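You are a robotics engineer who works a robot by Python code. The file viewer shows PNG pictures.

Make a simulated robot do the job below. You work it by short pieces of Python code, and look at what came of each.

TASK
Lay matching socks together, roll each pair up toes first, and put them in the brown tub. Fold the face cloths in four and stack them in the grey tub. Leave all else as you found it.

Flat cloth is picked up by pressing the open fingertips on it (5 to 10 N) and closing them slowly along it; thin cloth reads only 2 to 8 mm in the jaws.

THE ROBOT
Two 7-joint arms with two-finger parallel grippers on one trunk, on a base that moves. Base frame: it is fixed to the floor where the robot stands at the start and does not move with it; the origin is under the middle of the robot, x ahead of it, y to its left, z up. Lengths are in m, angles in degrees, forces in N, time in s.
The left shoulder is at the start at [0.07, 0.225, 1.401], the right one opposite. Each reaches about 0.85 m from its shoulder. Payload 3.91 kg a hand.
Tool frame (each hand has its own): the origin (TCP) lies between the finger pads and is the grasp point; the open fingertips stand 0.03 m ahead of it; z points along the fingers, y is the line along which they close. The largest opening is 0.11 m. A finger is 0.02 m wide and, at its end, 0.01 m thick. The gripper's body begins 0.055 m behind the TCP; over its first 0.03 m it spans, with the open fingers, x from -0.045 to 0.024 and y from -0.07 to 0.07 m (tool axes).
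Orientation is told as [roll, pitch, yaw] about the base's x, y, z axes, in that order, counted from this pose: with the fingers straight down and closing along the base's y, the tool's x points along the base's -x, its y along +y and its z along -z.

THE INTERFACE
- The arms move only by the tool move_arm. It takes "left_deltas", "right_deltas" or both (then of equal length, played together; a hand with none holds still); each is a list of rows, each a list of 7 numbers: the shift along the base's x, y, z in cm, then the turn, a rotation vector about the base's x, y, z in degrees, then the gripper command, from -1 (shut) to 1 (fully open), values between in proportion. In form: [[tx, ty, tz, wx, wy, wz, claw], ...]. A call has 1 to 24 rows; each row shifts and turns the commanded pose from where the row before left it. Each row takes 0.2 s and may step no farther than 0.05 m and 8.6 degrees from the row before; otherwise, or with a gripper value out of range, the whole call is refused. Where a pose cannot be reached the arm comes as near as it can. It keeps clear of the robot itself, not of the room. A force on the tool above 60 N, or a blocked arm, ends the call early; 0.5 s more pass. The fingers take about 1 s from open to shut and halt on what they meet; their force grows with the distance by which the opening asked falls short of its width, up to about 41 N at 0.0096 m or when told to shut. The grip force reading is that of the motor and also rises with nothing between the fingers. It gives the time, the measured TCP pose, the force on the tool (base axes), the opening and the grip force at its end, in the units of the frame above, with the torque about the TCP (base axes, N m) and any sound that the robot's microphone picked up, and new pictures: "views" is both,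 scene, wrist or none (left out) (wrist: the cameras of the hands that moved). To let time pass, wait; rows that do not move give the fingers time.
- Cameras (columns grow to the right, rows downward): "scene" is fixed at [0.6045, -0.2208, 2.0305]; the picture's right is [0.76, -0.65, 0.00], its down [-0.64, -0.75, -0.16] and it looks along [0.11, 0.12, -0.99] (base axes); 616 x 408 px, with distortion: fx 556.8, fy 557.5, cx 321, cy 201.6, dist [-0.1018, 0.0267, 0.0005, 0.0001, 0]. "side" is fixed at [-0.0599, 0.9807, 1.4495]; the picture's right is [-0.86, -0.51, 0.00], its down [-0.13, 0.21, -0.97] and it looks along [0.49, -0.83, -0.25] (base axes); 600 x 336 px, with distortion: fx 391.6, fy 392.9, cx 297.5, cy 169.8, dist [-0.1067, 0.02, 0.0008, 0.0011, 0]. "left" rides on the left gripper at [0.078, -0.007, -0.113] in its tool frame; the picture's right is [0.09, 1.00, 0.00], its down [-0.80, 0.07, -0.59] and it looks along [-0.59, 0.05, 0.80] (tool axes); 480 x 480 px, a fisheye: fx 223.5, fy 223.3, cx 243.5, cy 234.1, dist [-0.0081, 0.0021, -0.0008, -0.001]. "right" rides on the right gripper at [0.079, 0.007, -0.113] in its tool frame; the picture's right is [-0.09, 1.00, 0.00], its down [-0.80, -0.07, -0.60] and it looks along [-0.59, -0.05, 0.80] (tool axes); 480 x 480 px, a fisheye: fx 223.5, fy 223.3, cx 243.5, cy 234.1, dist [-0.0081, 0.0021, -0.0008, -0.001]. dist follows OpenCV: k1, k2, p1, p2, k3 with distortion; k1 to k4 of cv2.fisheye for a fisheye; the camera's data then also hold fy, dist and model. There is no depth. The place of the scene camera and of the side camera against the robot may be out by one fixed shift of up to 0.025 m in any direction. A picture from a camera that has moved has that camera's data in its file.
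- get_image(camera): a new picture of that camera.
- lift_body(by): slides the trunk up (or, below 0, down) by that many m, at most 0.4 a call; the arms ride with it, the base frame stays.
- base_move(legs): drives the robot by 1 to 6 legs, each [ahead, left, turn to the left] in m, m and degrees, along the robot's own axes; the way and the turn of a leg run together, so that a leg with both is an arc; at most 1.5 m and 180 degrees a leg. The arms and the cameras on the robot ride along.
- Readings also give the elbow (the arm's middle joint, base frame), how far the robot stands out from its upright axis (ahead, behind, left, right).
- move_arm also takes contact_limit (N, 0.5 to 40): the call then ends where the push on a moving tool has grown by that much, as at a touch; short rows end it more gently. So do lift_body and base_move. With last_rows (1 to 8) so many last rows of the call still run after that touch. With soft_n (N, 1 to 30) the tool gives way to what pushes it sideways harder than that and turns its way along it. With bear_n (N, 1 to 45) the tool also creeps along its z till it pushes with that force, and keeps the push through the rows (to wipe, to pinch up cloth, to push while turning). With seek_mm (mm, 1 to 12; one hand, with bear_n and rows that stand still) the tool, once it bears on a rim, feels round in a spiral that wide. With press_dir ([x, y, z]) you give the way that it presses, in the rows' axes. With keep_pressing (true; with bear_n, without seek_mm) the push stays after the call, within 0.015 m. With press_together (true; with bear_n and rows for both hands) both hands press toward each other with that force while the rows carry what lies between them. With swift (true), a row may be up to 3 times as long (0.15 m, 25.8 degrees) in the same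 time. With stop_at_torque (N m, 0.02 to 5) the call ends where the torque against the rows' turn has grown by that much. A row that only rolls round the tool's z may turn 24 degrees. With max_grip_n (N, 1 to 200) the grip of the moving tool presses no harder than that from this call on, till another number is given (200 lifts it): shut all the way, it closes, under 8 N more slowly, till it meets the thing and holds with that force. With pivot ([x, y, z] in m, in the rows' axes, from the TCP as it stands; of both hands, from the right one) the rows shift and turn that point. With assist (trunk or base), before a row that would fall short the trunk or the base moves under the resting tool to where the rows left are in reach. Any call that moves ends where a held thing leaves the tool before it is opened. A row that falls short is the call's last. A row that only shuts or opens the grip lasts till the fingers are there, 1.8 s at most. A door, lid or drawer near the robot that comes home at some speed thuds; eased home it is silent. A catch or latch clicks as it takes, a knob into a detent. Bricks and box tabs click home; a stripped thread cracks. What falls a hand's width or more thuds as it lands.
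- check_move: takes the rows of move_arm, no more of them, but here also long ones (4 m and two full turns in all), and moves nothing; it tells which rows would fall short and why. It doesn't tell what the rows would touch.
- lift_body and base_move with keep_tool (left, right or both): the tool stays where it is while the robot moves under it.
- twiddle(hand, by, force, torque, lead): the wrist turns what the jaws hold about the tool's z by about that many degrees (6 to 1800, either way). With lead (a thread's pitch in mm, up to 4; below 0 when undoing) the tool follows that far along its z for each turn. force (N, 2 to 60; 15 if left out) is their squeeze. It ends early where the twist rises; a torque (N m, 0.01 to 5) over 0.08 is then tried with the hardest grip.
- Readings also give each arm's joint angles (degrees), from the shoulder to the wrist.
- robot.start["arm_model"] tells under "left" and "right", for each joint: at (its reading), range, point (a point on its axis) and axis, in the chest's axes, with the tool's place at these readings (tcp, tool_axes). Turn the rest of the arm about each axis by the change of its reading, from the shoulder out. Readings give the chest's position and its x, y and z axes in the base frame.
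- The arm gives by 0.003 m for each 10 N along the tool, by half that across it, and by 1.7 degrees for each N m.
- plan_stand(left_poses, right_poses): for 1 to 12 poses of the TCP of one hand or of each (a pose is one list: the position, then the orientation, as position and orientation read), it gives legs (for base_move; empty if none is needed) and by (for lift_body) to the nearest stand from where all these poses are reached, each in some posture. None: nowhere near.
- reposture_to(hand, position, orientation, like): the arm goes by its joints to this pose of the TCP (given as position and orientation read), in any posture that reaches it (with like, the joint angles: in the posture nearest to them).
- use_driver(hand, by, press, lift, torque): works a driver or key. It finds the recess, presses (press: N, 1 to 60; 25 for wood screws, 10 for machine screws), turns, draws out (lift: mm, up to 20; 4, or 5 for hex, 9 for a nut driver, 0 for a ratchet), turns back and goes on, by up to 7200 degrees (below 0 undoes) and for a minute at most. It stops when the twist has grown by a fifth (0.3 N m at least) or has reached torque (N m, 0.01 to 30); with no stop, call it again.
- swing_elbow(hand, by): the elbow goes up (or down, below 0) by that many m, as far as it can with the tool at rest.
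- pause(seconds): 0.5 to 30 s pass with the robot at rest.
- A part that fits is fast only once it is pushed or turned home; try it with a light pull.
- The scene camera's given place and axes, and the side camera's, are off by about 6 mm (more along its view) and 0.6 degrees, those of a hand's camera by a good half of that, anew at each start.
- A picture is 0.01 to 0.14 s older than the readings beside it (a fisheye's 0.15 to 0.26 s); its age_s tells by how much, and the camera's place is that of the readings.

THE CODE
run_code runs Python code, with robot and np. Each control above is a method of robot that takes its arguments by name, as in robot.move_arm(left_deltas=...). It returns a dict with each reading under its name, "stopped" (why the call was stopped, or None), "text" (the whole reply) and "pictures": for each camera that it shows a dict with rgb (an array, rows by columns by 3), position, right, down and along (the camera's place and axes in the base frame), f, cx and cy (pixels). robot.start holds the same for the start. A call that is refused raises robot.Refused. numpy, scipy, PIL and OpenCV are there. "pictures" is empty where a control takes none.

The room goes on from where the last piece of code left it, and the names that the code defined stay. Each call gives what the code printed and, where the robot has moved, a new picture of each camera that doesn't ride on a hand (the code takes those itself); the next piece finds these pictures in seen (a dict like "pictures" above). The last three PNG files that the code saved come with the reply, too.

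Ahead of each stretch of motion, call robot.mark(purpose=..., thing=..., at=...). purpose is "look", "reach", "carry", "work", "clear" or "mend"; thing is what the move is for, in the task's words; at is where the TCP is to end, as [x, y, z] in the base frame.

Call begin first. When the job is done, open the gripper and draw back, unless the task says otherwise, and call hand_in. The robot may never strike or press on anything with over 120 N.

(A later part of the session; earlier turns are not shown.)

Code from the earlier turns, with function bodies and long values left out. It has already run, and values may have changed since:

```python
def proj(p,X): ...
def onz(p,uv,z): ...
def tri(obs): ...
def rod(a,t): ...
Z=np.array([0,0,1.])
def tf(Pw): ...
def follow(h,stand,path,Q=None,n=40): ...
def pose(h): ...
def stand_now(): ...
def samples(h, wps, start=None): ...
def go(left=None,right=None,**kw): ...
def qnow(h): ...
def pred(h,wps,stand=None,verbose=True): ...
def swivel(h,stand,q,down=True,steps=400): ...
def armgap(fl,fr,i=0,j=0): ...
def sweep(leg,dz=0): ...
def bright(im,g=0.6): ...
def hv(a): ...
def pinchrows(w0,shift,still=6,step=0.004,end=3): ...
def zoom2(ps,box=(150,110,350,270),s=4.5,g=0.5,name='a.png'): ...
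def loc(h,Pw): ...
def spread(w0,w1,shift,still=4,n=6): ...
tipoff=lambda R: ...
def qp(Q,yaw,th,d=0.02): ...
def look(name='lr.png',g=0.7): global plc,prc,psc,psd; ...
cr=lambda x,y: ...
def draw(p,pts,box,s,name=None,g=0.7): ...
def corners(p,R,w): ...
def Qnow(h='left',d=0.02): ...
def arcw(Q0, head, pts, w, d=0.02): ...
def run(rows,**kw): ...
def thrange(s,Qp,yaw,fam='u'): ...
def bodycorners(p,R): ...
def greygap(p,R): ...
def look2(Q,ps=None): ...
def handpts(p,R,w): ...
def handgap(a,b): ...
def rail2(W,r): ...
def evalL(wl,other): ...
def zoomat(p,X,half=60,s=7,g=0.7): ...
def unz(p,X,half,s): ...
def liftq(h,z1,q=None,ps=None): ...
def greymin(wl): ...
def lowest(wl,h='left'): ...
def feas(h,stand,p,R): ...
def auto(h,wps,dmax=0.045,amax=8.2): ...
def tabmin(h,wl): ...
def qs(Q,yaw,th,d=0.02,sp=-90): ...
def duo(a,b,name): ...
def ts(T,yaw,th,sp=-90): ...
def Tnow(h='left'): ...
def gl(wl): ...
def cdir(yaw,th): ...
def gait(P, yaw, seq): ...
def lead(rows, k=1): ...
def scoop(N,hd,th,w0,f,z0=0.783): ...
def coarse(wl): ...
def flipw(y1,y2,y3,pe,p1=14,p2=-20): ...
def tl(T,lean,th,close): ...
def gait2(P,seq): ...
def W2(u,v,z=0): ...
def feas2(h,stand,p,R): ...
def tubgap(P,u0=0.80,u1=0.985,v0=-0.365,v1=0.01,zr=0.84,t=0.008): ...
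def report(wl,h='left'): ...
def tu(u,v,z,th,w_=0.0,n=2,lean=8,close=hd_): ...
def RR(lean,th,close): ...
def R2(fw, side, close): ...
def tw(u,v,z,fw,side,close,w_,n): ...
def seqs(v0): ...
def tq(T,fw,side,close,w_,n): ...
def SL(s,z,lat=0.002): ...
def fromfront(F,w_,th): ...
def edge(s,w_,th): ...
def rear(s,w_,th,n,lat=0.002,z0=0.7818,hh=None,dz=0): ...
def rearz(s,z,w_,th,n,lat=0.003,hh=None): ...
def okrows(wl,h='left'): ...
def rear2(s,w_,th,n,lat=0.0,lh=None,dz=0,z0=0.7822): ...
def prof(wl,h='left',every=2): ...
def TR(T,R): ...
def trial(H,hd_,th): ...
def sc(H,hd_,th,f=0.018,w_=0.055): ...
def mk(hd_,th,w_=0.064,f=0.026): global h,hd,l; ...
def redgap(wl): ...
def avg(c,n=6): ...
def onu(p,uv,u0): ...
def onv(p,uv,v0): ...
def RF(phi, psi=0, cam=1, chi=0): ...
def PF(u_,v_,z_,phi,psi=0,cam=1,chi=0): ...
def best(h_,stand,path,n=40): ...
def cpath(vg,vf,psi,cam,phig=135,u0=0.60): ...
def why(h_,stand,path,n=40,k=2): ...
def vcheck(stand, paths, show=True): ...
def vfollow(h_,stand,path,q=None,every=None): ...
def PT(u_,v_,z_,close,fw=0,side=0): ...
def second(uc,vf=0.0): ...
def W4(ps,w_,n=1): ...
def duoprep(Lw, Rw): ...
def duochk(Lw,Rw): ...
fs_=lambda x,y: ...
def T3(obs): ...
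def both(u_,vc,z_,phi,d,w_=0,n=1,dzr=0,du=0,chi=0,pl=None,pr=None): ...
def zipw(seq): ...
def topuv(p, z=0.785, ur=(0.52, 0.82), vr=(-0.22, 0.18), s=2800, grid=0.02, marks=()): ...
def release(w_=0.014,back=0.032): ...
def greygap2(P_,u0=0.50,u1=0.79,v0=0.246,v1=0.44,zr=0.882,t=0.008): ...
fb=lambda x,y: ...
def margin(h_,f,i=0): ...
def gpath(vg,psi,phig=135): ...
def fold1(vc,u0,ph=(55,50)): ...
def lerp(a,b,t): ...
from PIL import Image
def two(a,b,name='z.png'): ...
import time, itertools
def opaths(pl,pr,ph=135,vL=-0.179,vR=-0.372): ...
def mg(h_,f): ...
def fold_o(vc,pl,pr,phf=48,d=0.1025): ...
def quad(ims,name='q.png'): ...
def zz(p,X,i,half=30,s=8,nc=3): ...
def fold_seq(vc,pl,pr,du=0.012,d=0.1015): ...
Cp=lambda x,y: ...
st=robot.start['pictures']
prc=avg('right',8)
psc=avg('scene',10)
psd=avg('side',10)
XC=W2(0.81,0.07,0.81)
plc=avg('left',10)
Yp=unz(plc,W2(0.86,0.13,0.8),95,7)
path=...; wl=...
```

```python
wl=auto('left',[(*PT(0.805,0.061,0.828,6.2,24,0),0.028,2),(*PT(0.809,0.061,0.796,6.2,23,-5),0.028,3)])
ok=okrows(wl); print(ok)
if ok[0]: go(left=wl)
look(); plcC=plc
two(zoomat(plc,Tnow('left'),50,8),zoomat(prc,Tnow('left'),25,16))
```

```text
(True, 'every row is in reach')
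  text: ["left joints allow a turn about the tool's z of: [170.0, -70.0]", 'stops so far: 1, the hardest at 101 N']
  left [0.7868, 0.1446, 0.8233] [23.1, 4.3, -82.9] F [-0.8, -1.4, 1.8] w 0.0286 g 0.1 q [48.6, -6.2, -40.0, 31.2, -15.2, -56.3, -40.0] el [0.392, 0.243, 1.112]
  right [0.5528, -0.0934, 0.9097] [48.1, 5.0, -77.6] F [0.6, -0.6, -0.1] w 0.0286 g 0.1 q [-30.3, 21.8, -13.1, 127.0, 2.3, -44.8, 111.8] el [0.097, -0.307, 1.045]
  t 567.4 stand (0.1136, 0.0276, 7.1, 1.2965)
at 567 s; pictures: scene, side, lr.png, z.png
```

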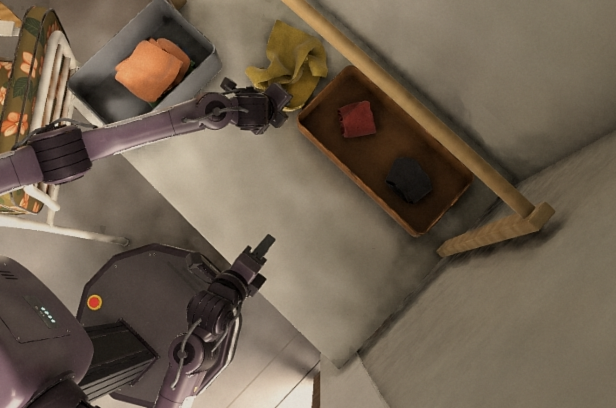

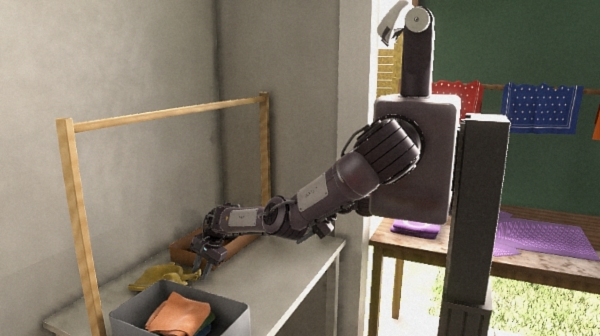

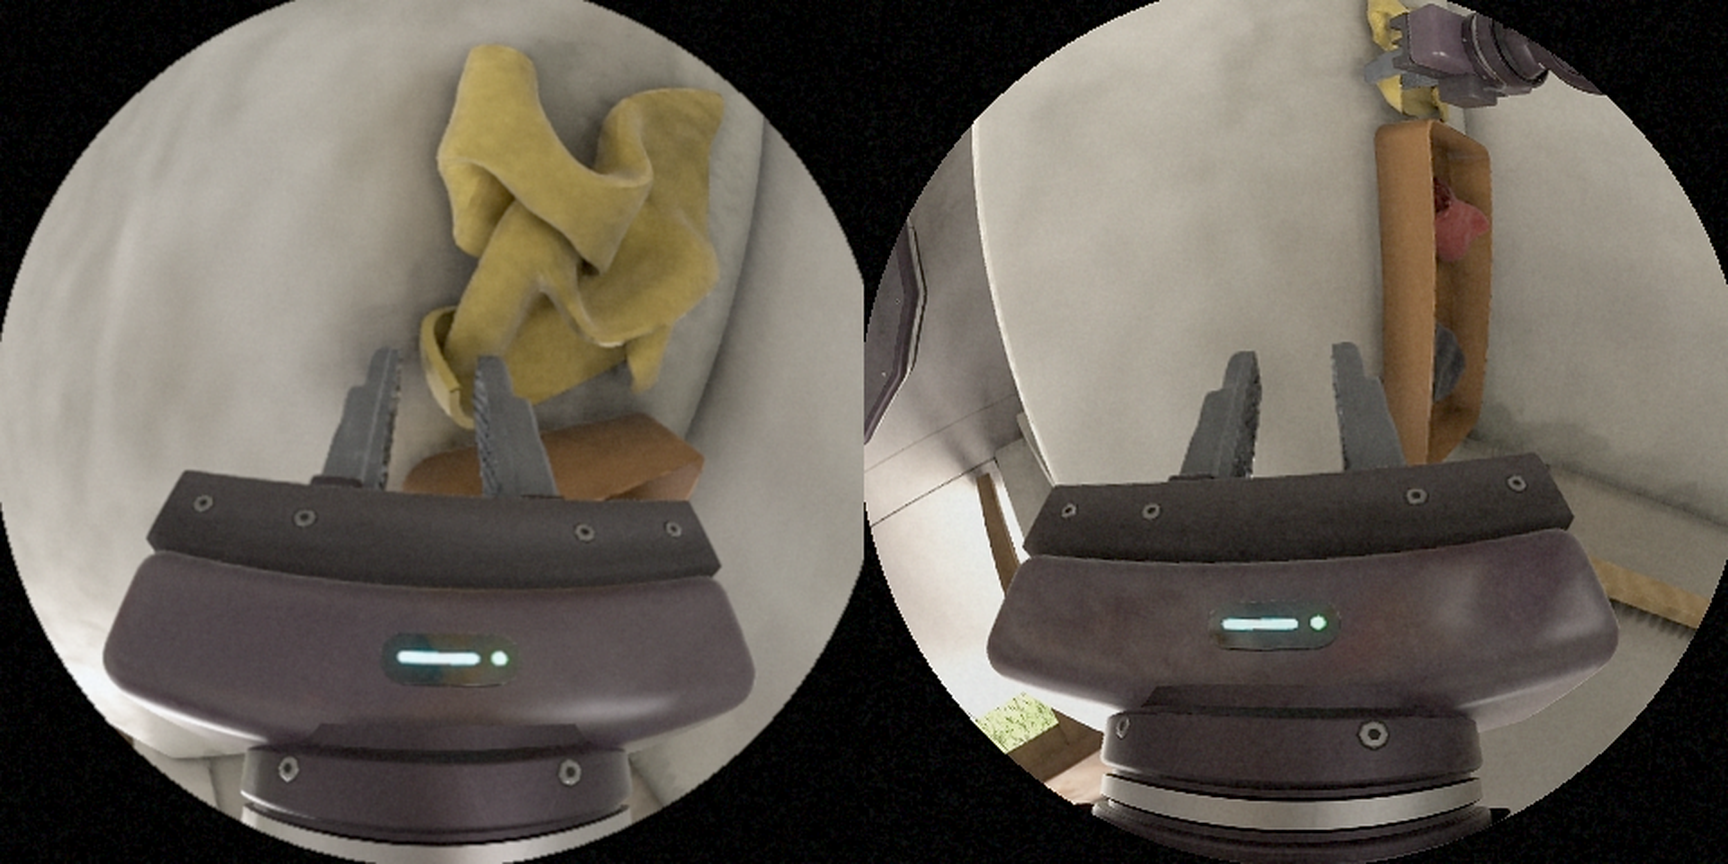

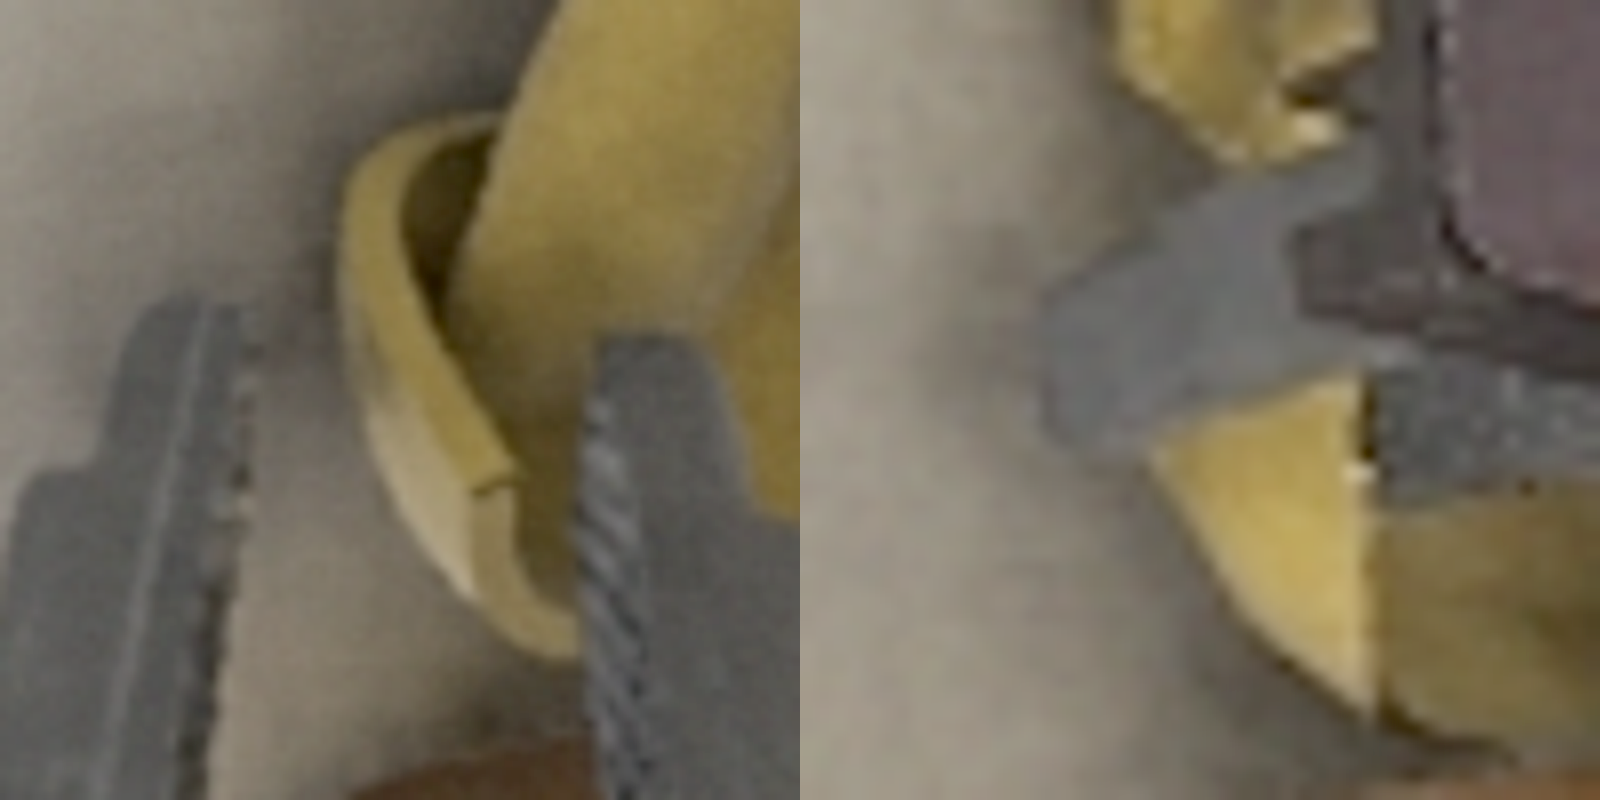

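```python
run({'left':[[0,0,0,0,0,0,-1.]]})
look()
two(zoomat(plc,Tnow('left'),50,8),zoomat(psc,W2(0.88,0.11,0.8),50,8))
```

```text
text: ["left joints allow a turn about the tool's z of: [170.0, -70.0]", 'stops so far: 1, the hardest at 101 N']
  left [0.7865, 0.1447, 0.8239] [23.0, 4.3, -82.9] F [-0.3, -1.5, 1.7] w 0.0027 g 40.6 q [48.5, -6.1, -40.0, 31.5, -15.3, -56.5, -39.9] el [0.392, 0.244, 1.111]
  right [0.5528, -0.0934, 0.9098] [48.1, 5.0, -77.6] F [0.7, -0.5, -0.1] w 0.0286 g 0.0 q [-30.3, 21.8, -13.1, 127.0, 2.3, -44.8, 111.8] el [0.097, -0.307, 1.045]
  t 568.4 stand (0.1136, 0.0276, 7.1, 1.2965)
at 568 s; pictures: scene, side, lr.png, z.png
```

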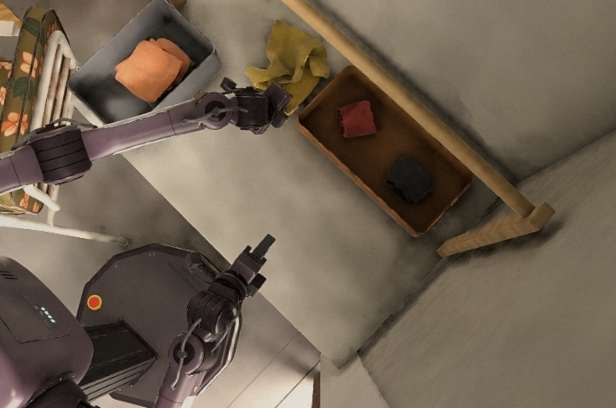

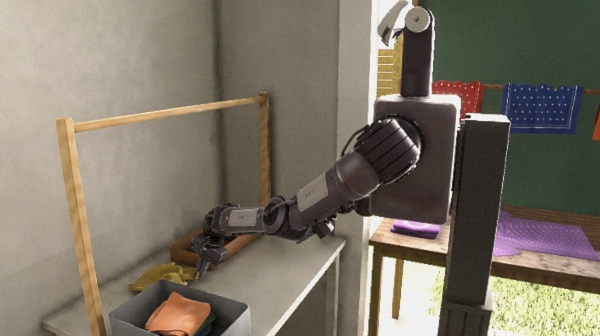

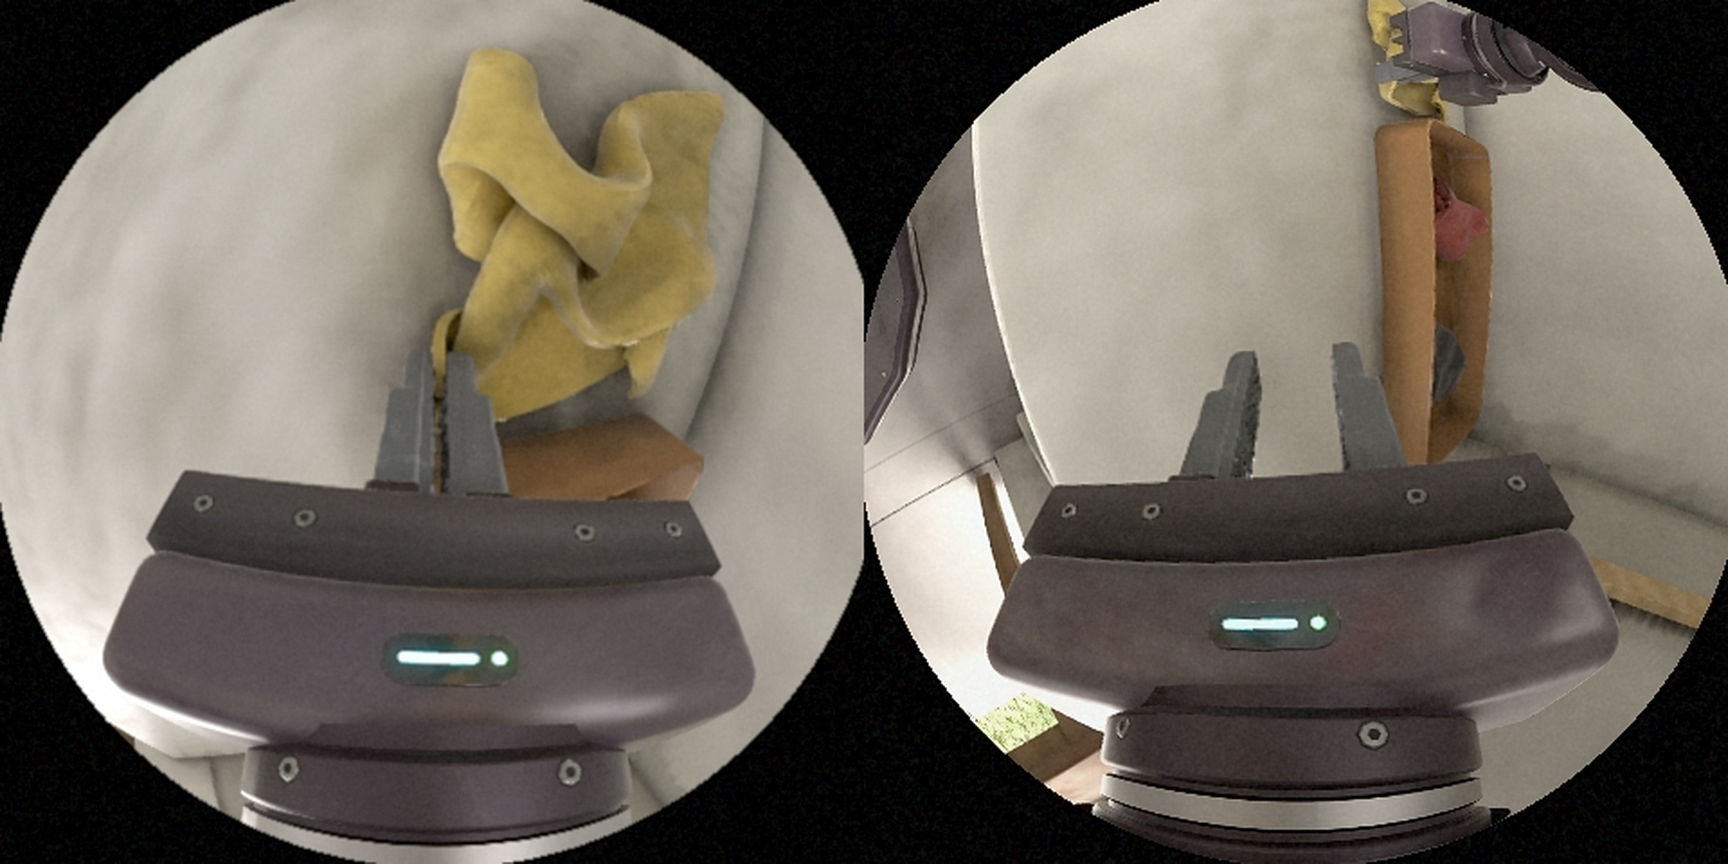

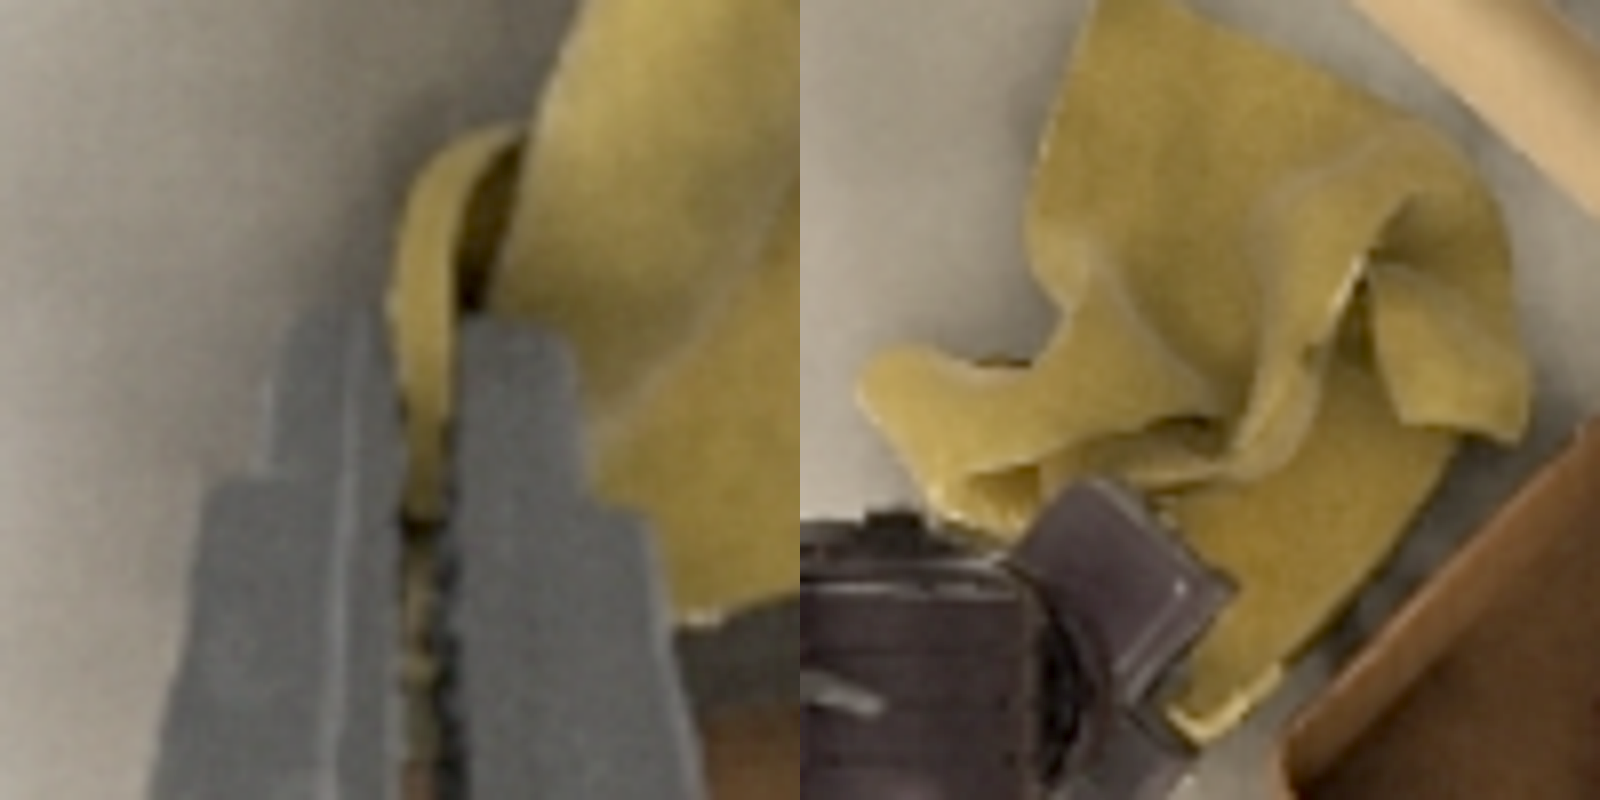

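```python
path=[PT(0.80,0.078,0.88,6.2,30,-3),PT(0.775,0.095,0.99,6.2,43,0),PT(0.725,0.09,1.10,6.2,55,0),PT(0.69,0.08,1.18,6.2,62,0)]
wl=auto('left',W4(path,0,3)); f=pred('left',wl); ok=okrows(wl); print(margin('left',f),ok)
robot.mark(purpose='carry',thing='yellow face cloth, lifted by a corner to hang open',at=list(path[-1][0]))
if ok[0]: go(left=wl)
look()
Xh=W2(0.70,0.08,1.0)
two(zoomat(psd,Xh,80,5),zoomat(psc,Xh,80,5))
```

```text
pred left err 0.0000 [ 37.  22. -40. 123. -18. -90. -28.] el [0.33 0.38 1.08] {'wall': 0.44, 'rail': 0.067, 'postL': 0.264, 'back': 0.227, 'grey': 0.099, 'brown': 0.018, 'chest': 0.058}
15(j2) (True, 'every row is in reach')
  text: ["left joints allow a turn about the tool's z of: [180.0, -260.0]", 'stops so far: 1, the hardest at 101 N']
  left [0.651, 0.1509, 1.1944] [61.9, 0.1, -84.0] F [-0.1, 0.2, 1.7] w 0.0027 g 41.2 q [36.5, 21.3, -38.4, 123.6, -19.9, -90.6, -27.4] el [0.325, 0.379, 1.078]
  right [0.5527, -0.0929, 0.9099] [48.1, 5.0, -77.6] F [1.5, -0.4, -0.1] w 0.0286 g 0.0 q [-30.2, 21.8, -13.1, 126.9, 2.2, -44.9, 111.9] el [0.098, -0.307, 1.045]
  t 571.9 stand (0.1136, 0.0276, 7.1, 1.2965)
at 574 s; pictures: scene, side, lr.png, z.png
```

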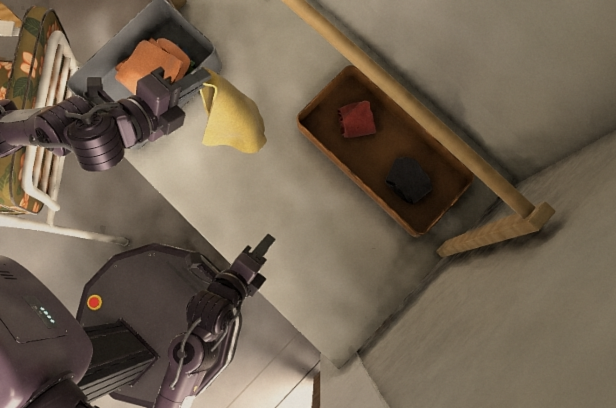

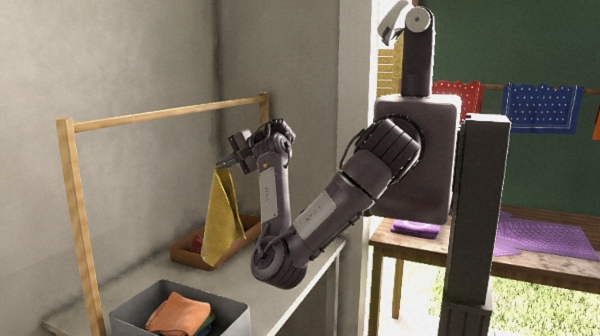

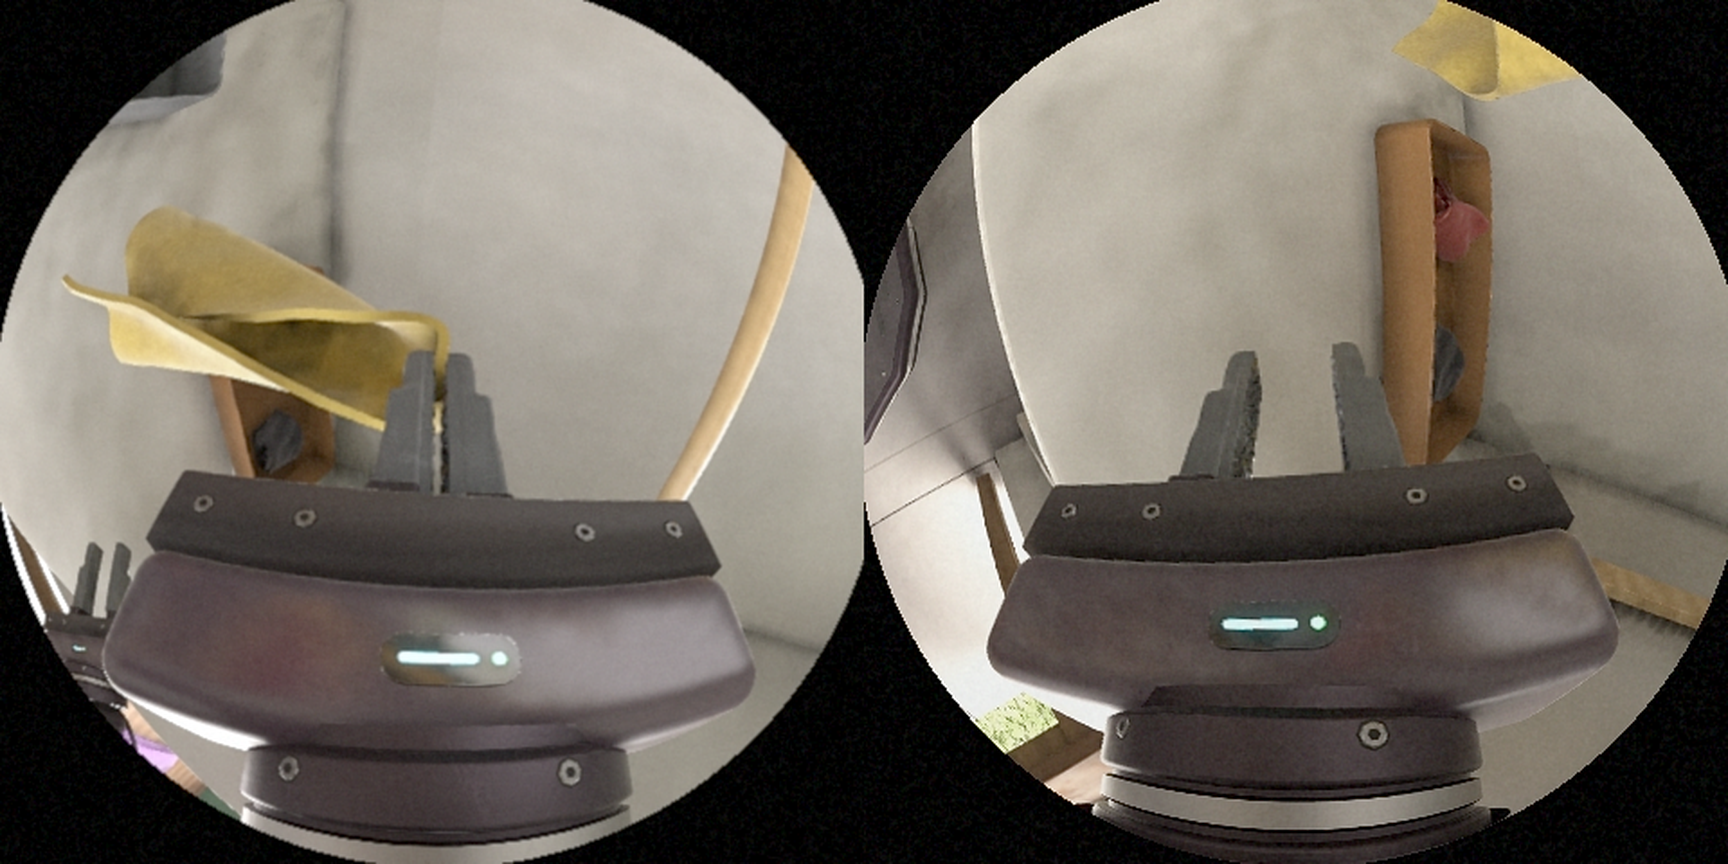

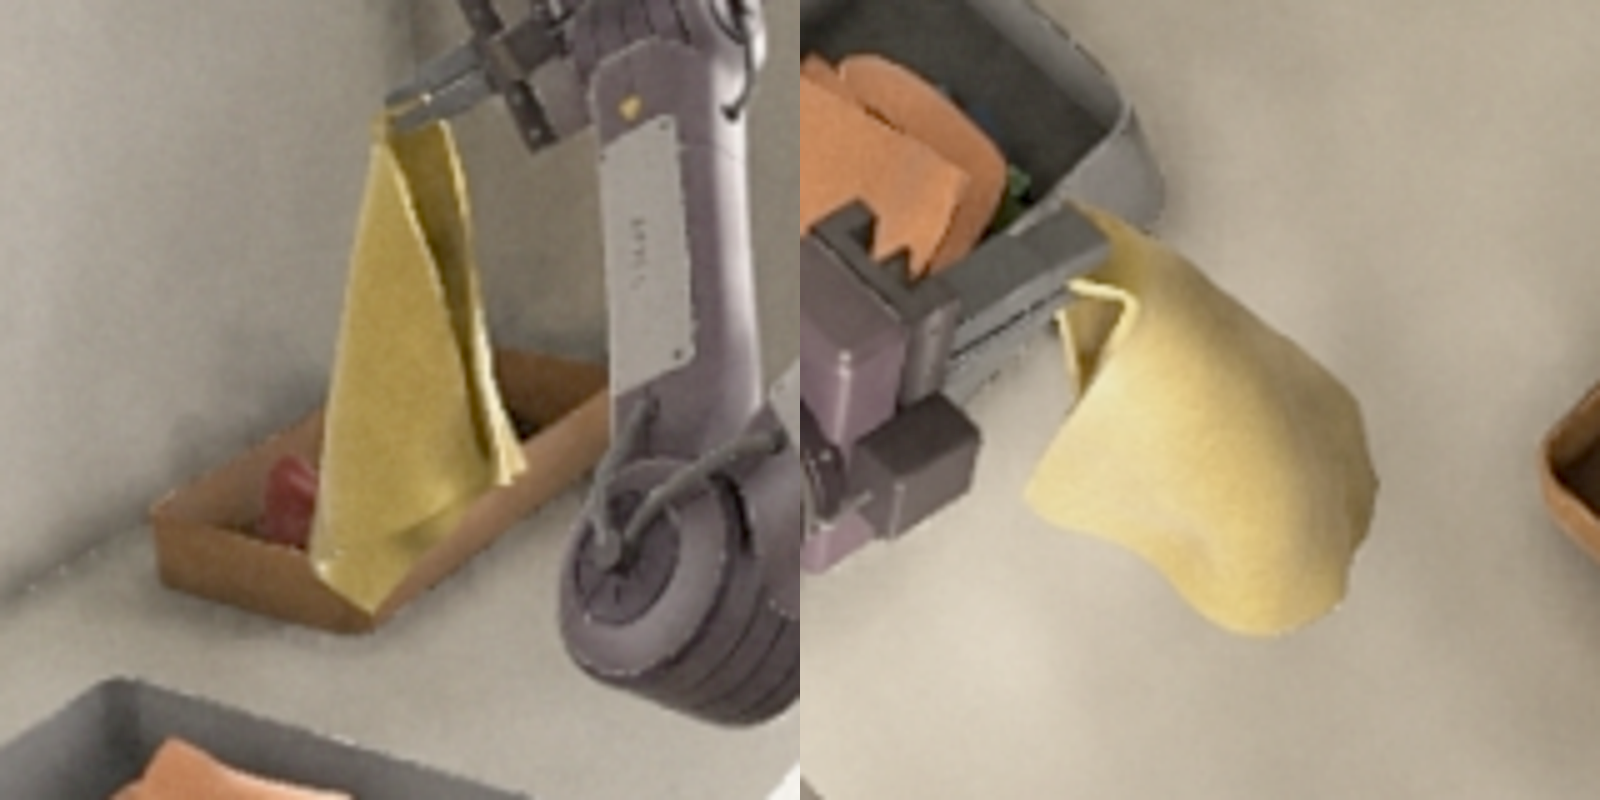

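```python
plc=avg('left',8); prc=avg('right',8); psd=avg('side',8); psc=avg('scene',8)
XB=W2(0.63,0.07,0.95)
quad([zoomat(plc,XB,50,7),zoomat(psd,XB,35,10),zoomat(psc,XB,50,7),zoomat(prc,W2(0.68,0.05,0.9),50,7)])
```

```text
at 577 s; pictures: q.png
```

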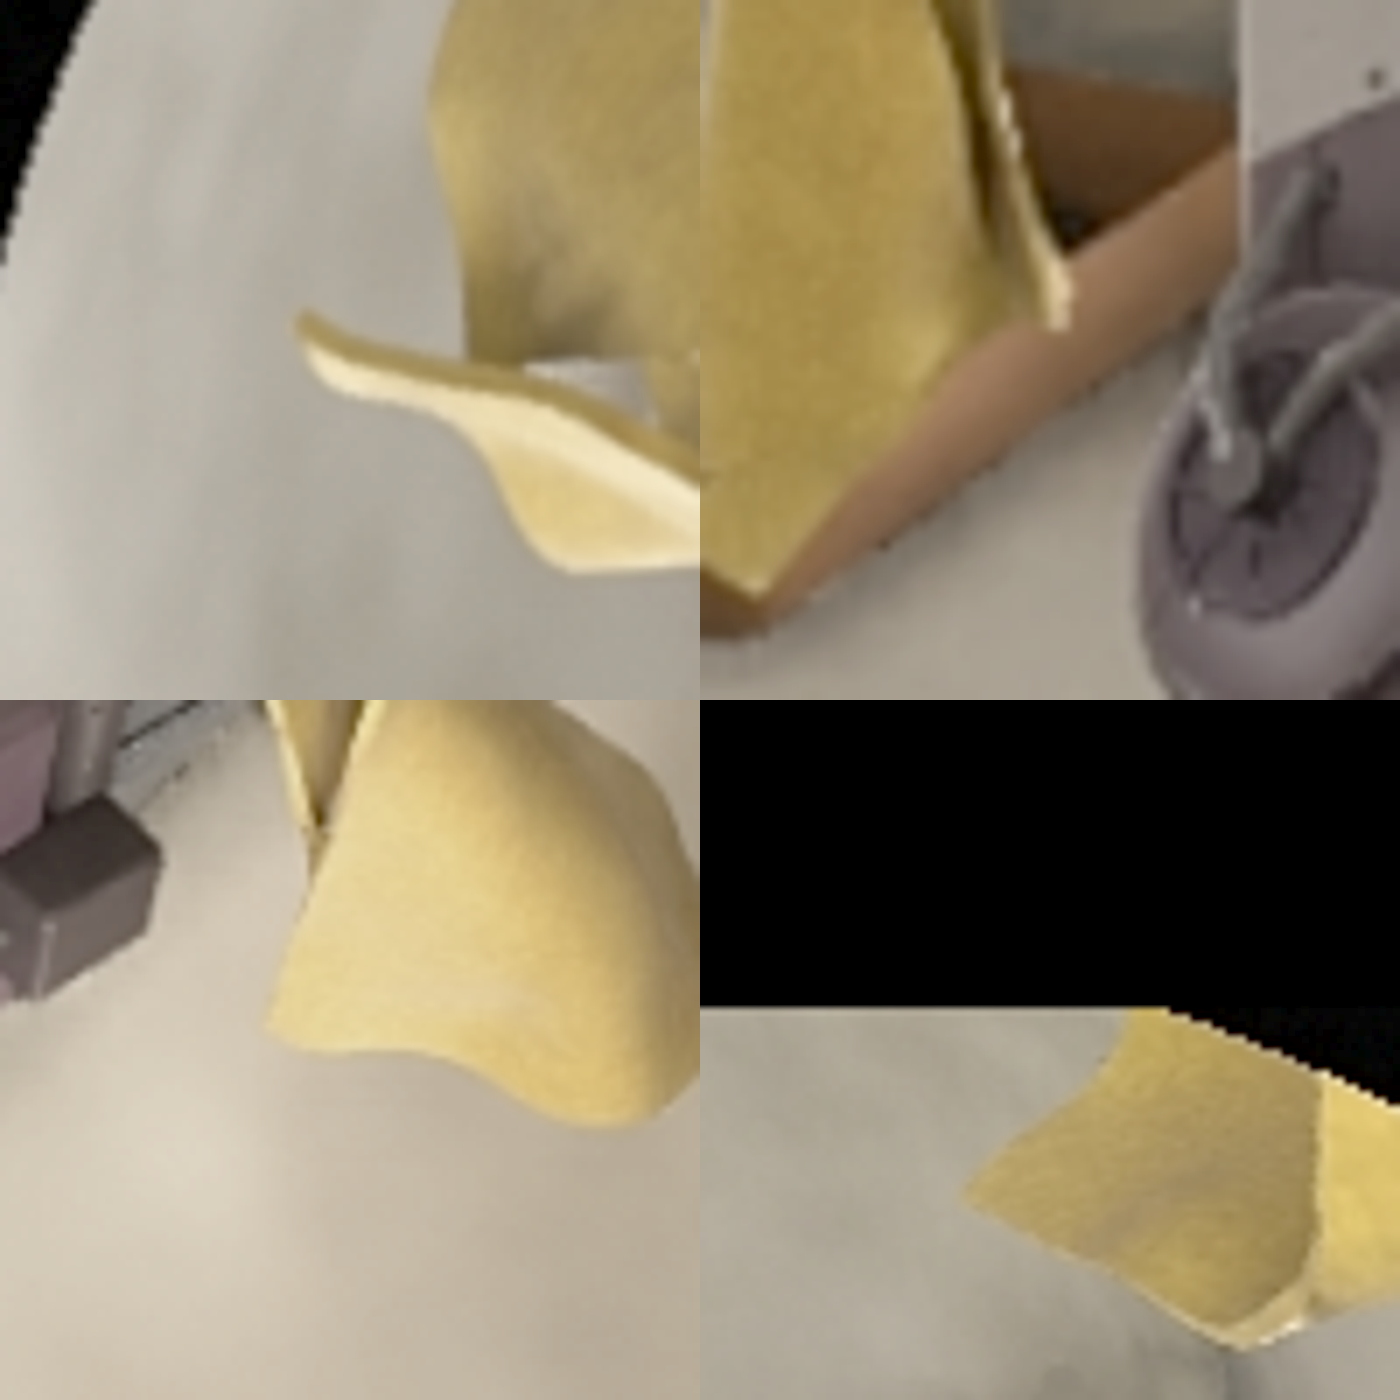

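```python
fL=unz(plc,XB,50,7); fS0=unz(psd,XB,35,10); fS=lambda x,y:fS0(x-700,y); fC0=unz(psc,XB,50,7); fC=lambda x,y:fC0(x,y-700); fR0=unz(prc,W2(0.68,0.05,0.9),50,7); fR=lambda x,y:fR0(x-700,y-700)
print('B',T3([(plc,fL(302,320)),(psd,fS(1060,328)),(psc,fC(268,1025))]))
print('A',T3([(psd,fS(760,595)),(prc,fR(962,1195))]))
def curve(p,uvs,p2,uvs2,n=40):
    # match two pictures of one edge by the nearest rays
    from scipy.interpolate import interp1d
    a=np.array(uvs,float); b=np.array(uvs2,float); b=interp1d(np.arange(len(b)),b,axis=0)(np.linspace(0,len(b)-1,n*3)); out=[]
    for q_ in a:
        best_=None
        for w_ in b:
            X,e=tri([(p,tuple(q_)),(p2,tuple(w_))]); s_=sum(np.linalg.norm(proj(pp,X)[0]-qq) for pp,qq in((p,q_),(p2,w_)))
            if best_ is None or s_<best_[0]: best_=(s_,X)
        out.append(np.r_[tf(best_[1]),best_[0]])
    return np.array(out).round(3)
print('edge B-C'); print(curve(plc,[fL(360,350),fL(460,372),fL(560,398),fL(690,465)],psc,[fC(268,1025),fC(290,950),fC(320,860),fC(350,770),fC(372,705)]))
print('edge B-A'); print(curve(plc,[fL(330,385),fL(420,412),fL(480,455),fL(520,530),fL(570,572)],psc,[fC(268,1025),fC(300,1048),fC(400,1050),fC(470,1072),fC(540,1112),fC(610,1130),fC(670,1105)]))
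print('T',tf(Tnow('left')))
```

```text
B (array([0.6174, 0.0859, 0.9695]), [array([-0.9,  0. ]), array([-0.5, -0.2]), array([0.3, 0.4])])
A (array([0.7502, 0.0631, 0.8417]), [array([-0.2, -0.5]), array([-1.2, -0.1])])
edge B-C
[[0.623 0.082 0.991 0.091]
 [0.631 0.08  1.015 0.133]
 [0.639 0.077 1.036 0.071]
 [0.645 0.071 1.063 0.255]]
edge B-A
[[0.618 0.076 0.979 0.057]
 [0.637 0.058 0.962 0.159]
 [0.663 0.022 0.906 0.066]
 [0.655 0.019 0.946 0.063]
 [0.664 0.003 0.943 0.065]]
T [0.69   0.0796 1.1803]
at 577 s; pictures: none, as the robot has not moved
```

```python
T0=tf(Tnow('left')); B0=np.array([0.6174,0.0859,0.9695])
def yawpose(u_,v_,z_,phi,yaw): return PF(u_,v_,z_,phi,0,1,yaw)
def rz(a): return rod(Z,np.radians(a))
def fromuv(x): return rz(6.2)@np.array(x,float)
def levelR(T,yaw,pitch=0,roll=0):
    # fingers along yaw (table frame) and pitch (up), camera down
    z=fromuv(rz(yaw)@np.array([np.cos(np.radians(pitch)),0,np.sin(np.radians(pitch))])); y=fromuv(rz(yaw)@np.array([0,1.,0])); y=rod(z,np.radians(roll))@y
    R=np.column_stack([np.cross(y,z),y,z]); return (fromuv(T)-0.03*z,R)
t0=time.time()
for T in[(0.70,0.08,1.18),(0.74,0.08,1.16),(0.72,0.15,1.16),(0.74,0.02,1.16),(0.70,0.02,1.16)]:
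    o=[]
    for phi in(62,75):
      for yaw in(15,30,45):
        f=follow('left',stand_now(),[pose('left'),yawpose(*T,phi,yaw)],Q=qnow('left')); o.append('%d/%d e%.2f %s'%(phi,yaw,f['err'][0],margin('left',f)))
    print('L',T,' | '.join(o))
for T in[(0.64,0.08,0.97),(0.68,0.04,0.97),(0.68,-0.02,0.96),(0.64,-0.02,0.96)]:
    o=[]
    for yaw in(10,0,-10,-20,-30):
        f=follow('right',stand_now(),[pose('right'),levelR(np.array(T)-0.06*np.array([1,0,0]),yaw,-5),levelR(T,yaw)],Q=qnow('right')); o.append('%d e%.2f %s c%.2f'%(yaw,f['err'][0],margin('right',f),f['rc']['chest'][0]))
    print('R',T,' | '.join(o),np.degrees(f['Q'][-1,0]).round())
print(time.time()-t0)
```

```text
L (0.7, 0.08, 1.18) 62/15 e0.00 12(j6) | 62/30 e0.01 2(j6) | 62/45 e0.04 2(j6) | 75/15 e0.00 15(j6) | 75/30 e0.00 2(j6) | 75/45 e0.05 2(j6)
L (0.74, 0.08, 1.16) 62/15 e0.00 19(j6) | 62/30 e0.00 7(j6) | 62/45 e0.02 2(j6) | 75/15 e0.00 21(j4) | 75/30 e0.00 7(j6) | 75/45 e0.02 2(j6)
L (0.72, 0.15, 1.16) 62/15 e0.00 21(j4) | 62/30 e0.00 8(j6) | 62/45 e0.02 2(j6) | 75/15 e0.00 21(j4) | 75/30 e0.00 9(j6) | 75/45 e0.02 2(j6)
L (0.74, 0.02, 1.16) 62/15 e0.00 17(j6) | 62/30 e0.00 6(j6) | 62/45 e0.02 2(j6) | 75/15 e0.00 18(j6) | 75/30 e0.00 6(j6) | 75/45 e0.02 2(j6)
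L (0.7, 0.02, 1.16) 62/15 e0.00 11(j6) | 62/30 e0.01 2(j6) | 62/45 e0.04 2(j6) | 75/15 e0.00 12(j6) | 75/30 e0.01 2(j6) | 75/45 e0.05 2(j6)
R (0.64, 0.08, 0.97) 10 e0.00 17(j4) c0.05 | 0 e0.00 12(j5) c0.02 | -10 e0.00 2(j5) c-0.02 | -20 e0.01 2(j2) c-0.05 | -30 e0.04 2(j2) c-0.05 [  7. -21. -59.  63.  82.   4.   4.]
R (0.68, 0.04, 0.97) 10 e0.00 17(j4) c0.05 | 0 e0.00 16(j5) c0.04 | -10 e0.00 5(j5) c0.00 | -20 e0.00 2(j5) c-0.04 | -30 e0.02 2(j2) c-0.05 [ 13. -21. -54.  58.  82.   1.   7.]
R (0.68, -0.02, 0.96) 10 e0.00 17(j4) c0.06 | 0 e0.00 17(j4) c0.06 | -10 e0.00 9(j5) c0.04 | -20 e0.00 2(j5) c-0.00 | -30 e0.00 2(j2) c-0.05 [  9. -21. -44.  61.  79.   9.   6.]
R (0.64, -0.02, 0.96) 10 e0.00 17(j4) c0.06 | 0 e0.00 17(j4) c0.05 | -10 e0.00 7(j5) c0.04 | -20 e0.00 2(j5) c0.00 | -30 e0.00 2(j5) c-0.05 [  0. -21. -45.  70.  79.  15.   2.]
0.9978704452514648
at 577 s; pictures: none, as the robot has not moved
```

```python
for T,phi,yaw in[((0.735,0.035,1.185),66,25),((0.73,0.04,1.185),68,22)]:
    Lg=yawpose(*T,phi,yaw); Rg=levelR((0.585,0.012,0.972),-2,0)
    Lw,Rw=duoprep([(*lerp(pose('left'),Lg,0.5),0,1),(*Lg,0,1)],[(*(lambda a:(a[0]+np.array([0,0,0.01]),a[1]))(lerp(pose('right'),Rg,0.5)),0.035,1),(*Rg,0.04,1)])
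    ok=duochk(Lw,Rw); print(margin('left',pred('left',Lw,verbose=False)),margin('right',pred('right',Rw,verbose=False)))
    if ok: break
```

```text
pred left err 0.0000 [  64.   10.  -66.   96.  -14. -108.   -0.] el [0.42 0.33 1.18] {'wall': 0.345, 'rail': 0.076, 'postL': 0.323, 'back': 0.351, 'grey': 0.174, 'brown': 0.347, 'chest': 0.115}
pred right err 0.0000 [ -4.  10. -66.  99.  69.  -0.   1.] el [ 0.2  -0.22  1.  ] {'wall': 0.196, 'rail': 0.306, 'postL': 0.461, 'back': 0.51, 'grey': 0.17, 'brown': 0.257, 'chest': 0.042}
 rows 14 handgap 0.141 grey 0.310 0.171 tub 0.341 0.230 low 1.156 0.869 handwall 0.223
 check: left hand would fall short: row 8, 9, 10, 11, 12, 13, 14 (row 8: the arm would meet the robot's body; short by 0.005 m and 2.0 degrees; the last pose is in reach with the trunk moved by -0.2 m; with assist the robot looks for a place from which the rows are in reach)
7(j6) 15(j5)
pred left err 0.0000 [  64.   14.  -68.  100.  -15. -105.    1.] el [0.42 0.35 1.18] {'wall': 0.359, 'rail': 0.083, 'postL': 0.319, 'back': 0.358, 'grey': 0.174, 'brown': 0.346, 'chest': 0.115}
pred right err 0.0000 [ -4.  10. -66.  99.  69.  -0.   1.] el [ 0.2  -0.22  1.  ] {'wall': 0.196, 'rail': 0.306, 'postL': 0.461, 'back': 0.51, 'grey': 0.17, 'brown': 0.257, 'chest': 0.042}
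 rows 14 handgap 0.138 grey 0.310 0.171 tub 0.342 0.230 low 1.152 0.869 handwall 0.223
 check: left hand would fall short: row 9, 10, 11, 12, 13, 14 (row 9: the arm would meet the robot's body; short by 0.004 m and 1.0 degrees; the last pose is in reach with the trunk moved by -0.2 m; with assist the robot looks for a place from which the rows are in reach)
10(j6) 15(j5)
at 577 s; pictures: scene, side
```

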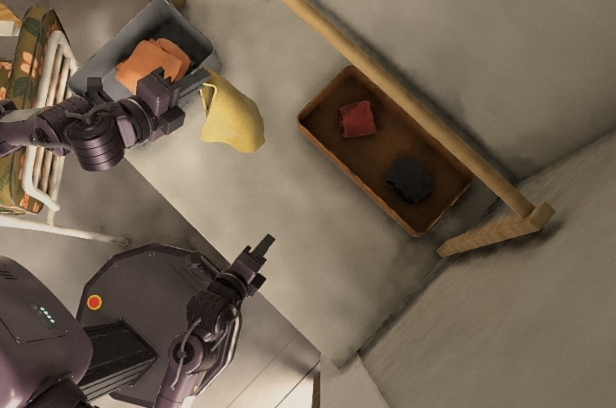

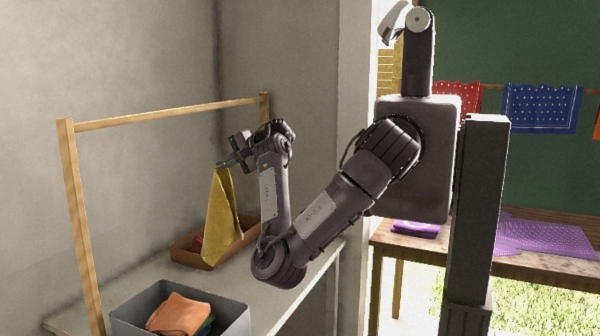

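```python
res=[]
for T in[(0.76,0.07,1.16),(0.78,0.07,1.15),(0.76,0.10,1.15),(0.78,0.10,1.14)]:
  for phi in(62,72):
    for yaw in(30,26,22,18):
        wl=auto('left',[(*yawpose(*T,phi,yaw),0,2)])
        if okrows(wl)[0]:
            f=pred('left',wl,verbose=False); print(T,phi,yaw,np.degrees(f['Q'][-1,0]).round(),'rail %.3f'%f['rc']['rail'][0]); break
```

```text
(0.76, 0.07, 1.16) 62 22 [  59.   16.  -60.   97.  -13. -100.   -6.] rail 0.051
(0.76, 0.07, 1.16) 72 18 [ 68.  23. -76. 101. -13. -94.   5.] rail 0.057
(0.78, 0.07, 1.15) 62 26 [ 62.  13. -63.  90. -12. -99.  -3.] rail 0.032
(0.78, 0.07, 1.15) 72 22 [ 70.  19. -78.  94. -11. -95.   6.] rail 0.039
(0.76, 0.1, 1.15) 62 22 [ 57.  20. -59. 101. -14. -97.  -6.] rail 0.053
(0.76, 0.1, 1.15) 72 22 [ 68.  26. -77. 102. -13. -96.   7.] rail 0.058
(0.78, 0.1, 1.14) 62 26 [ 60.  18. -62.  93. -12. -97.  -3.] rail 0.036
(0.78, 0.1, 1.14) 72 26 [ 69.  22. -79.  94. -11. -96.   8.] rail 0.042
at 577 s; pictures: scene, side
```

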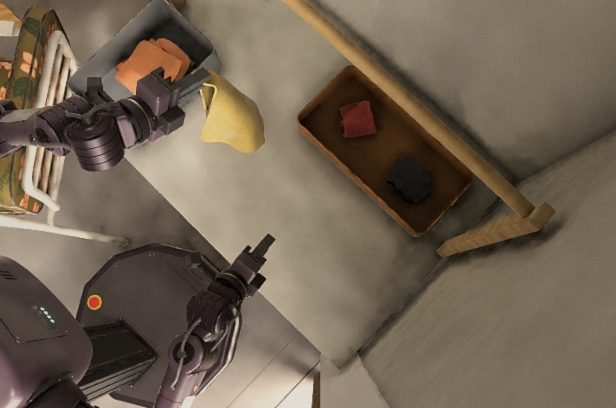

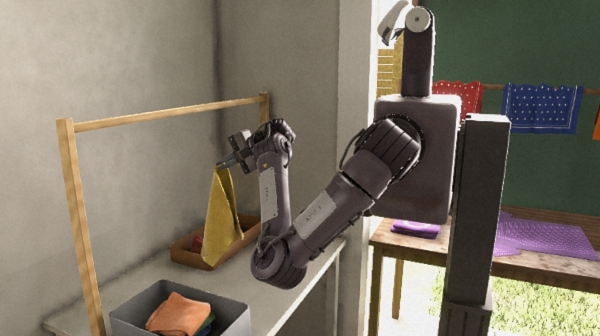

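```python
Lg=yawpose(0.78,0.068,1.152,62,25); Rg=levelR((0.635,0.04,0.945),-2,0)
midR=lerp(pose('right'),Rg,0.5); midR=(midR[0]+np.array([0,0,0.012]),midR[1])
Lw,Rw=duoprep([(*lerp(pose('left'),Lg,0.6),0,1),(*Lg,0,1)],[(*midR,0.035,1),(*Rg,0.04,1)])
ok=duochk(Lw,Rw); print(margin('left',pred('left',Lw,verbose=False)),margin('right',pred('right',Rw,verbose=False)))
robot.mark(purpose='reach',thing='yellow face cloth, second corner',at=list(levelR((0.735,0.035,0.95),-2)[0]))
if ok: go(left=Lw,right=Rw)
look()
Xh=W2(0.76,0.06,0.98)
two(zoomat(psd,Xh,80,5),zoomat(psc,Xh,80,5))
```

```text
pred left err 0.0000 [ 62.  13. -63.  90. -12. -99.  -4.] el [0.41 0.34 1.17] {'wall': 0.381, 'rail': 0.032, 'postL': 0.324, 'back': 0.305, 'grey': 0.174, 'brown': 0.306, 'chest': 0.115}
pred right err 0.0000 [  5.   3. -66.  83.  68.  -3.   9.] el [ 0.25 -0.18  1.  ] {'wall': 0.196, 'rail': 0.297, 'postL': 0.407, 'back': 0.46, 'grey': 0.132, 'brown': 0.21, 'chest': 0.035}
 rows 14 handgap 0.142 grey 0.309 0.134 tub 0.306 0.191 low 1.130 0.845 handwall 0.223
 check: every row is in reach
16(j6) 16(j5)
  text: ["left joints allow a turn about the tool's z of: [220.0, 0.0]", "right joints allow a turn about the tool's z of: [120.0, -190.0]", 'stops so far: 1, the hardest at 101 N']
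  left [0.7451, 0.1396, 1.1667] [62.0, -0.3, -58.9] F [-0.8, -0.8, 2.1] w 0.0027 g 40.9 q [68.3, 14.2, -78.7, 89.5, 37.5, -100.2, -39.2] el [0.424, 0.347, 1.192]
  right [0.5977, 0.1057, 0.9446] [20.7, -89.6, -16.6] F [2.7, -1.6, 1.8] w 0.0408 g 0.1 q [4.7, 3.1, -65.9, 83.8, 67.9, -2.6, 8.8] el [0.241, -0.18, 0.998]
  t 583.2 stand (0.1136, 0.0276, 7.1, 1.2971)
at 586 s; pictures: scene, side, lr.png, z.png
```

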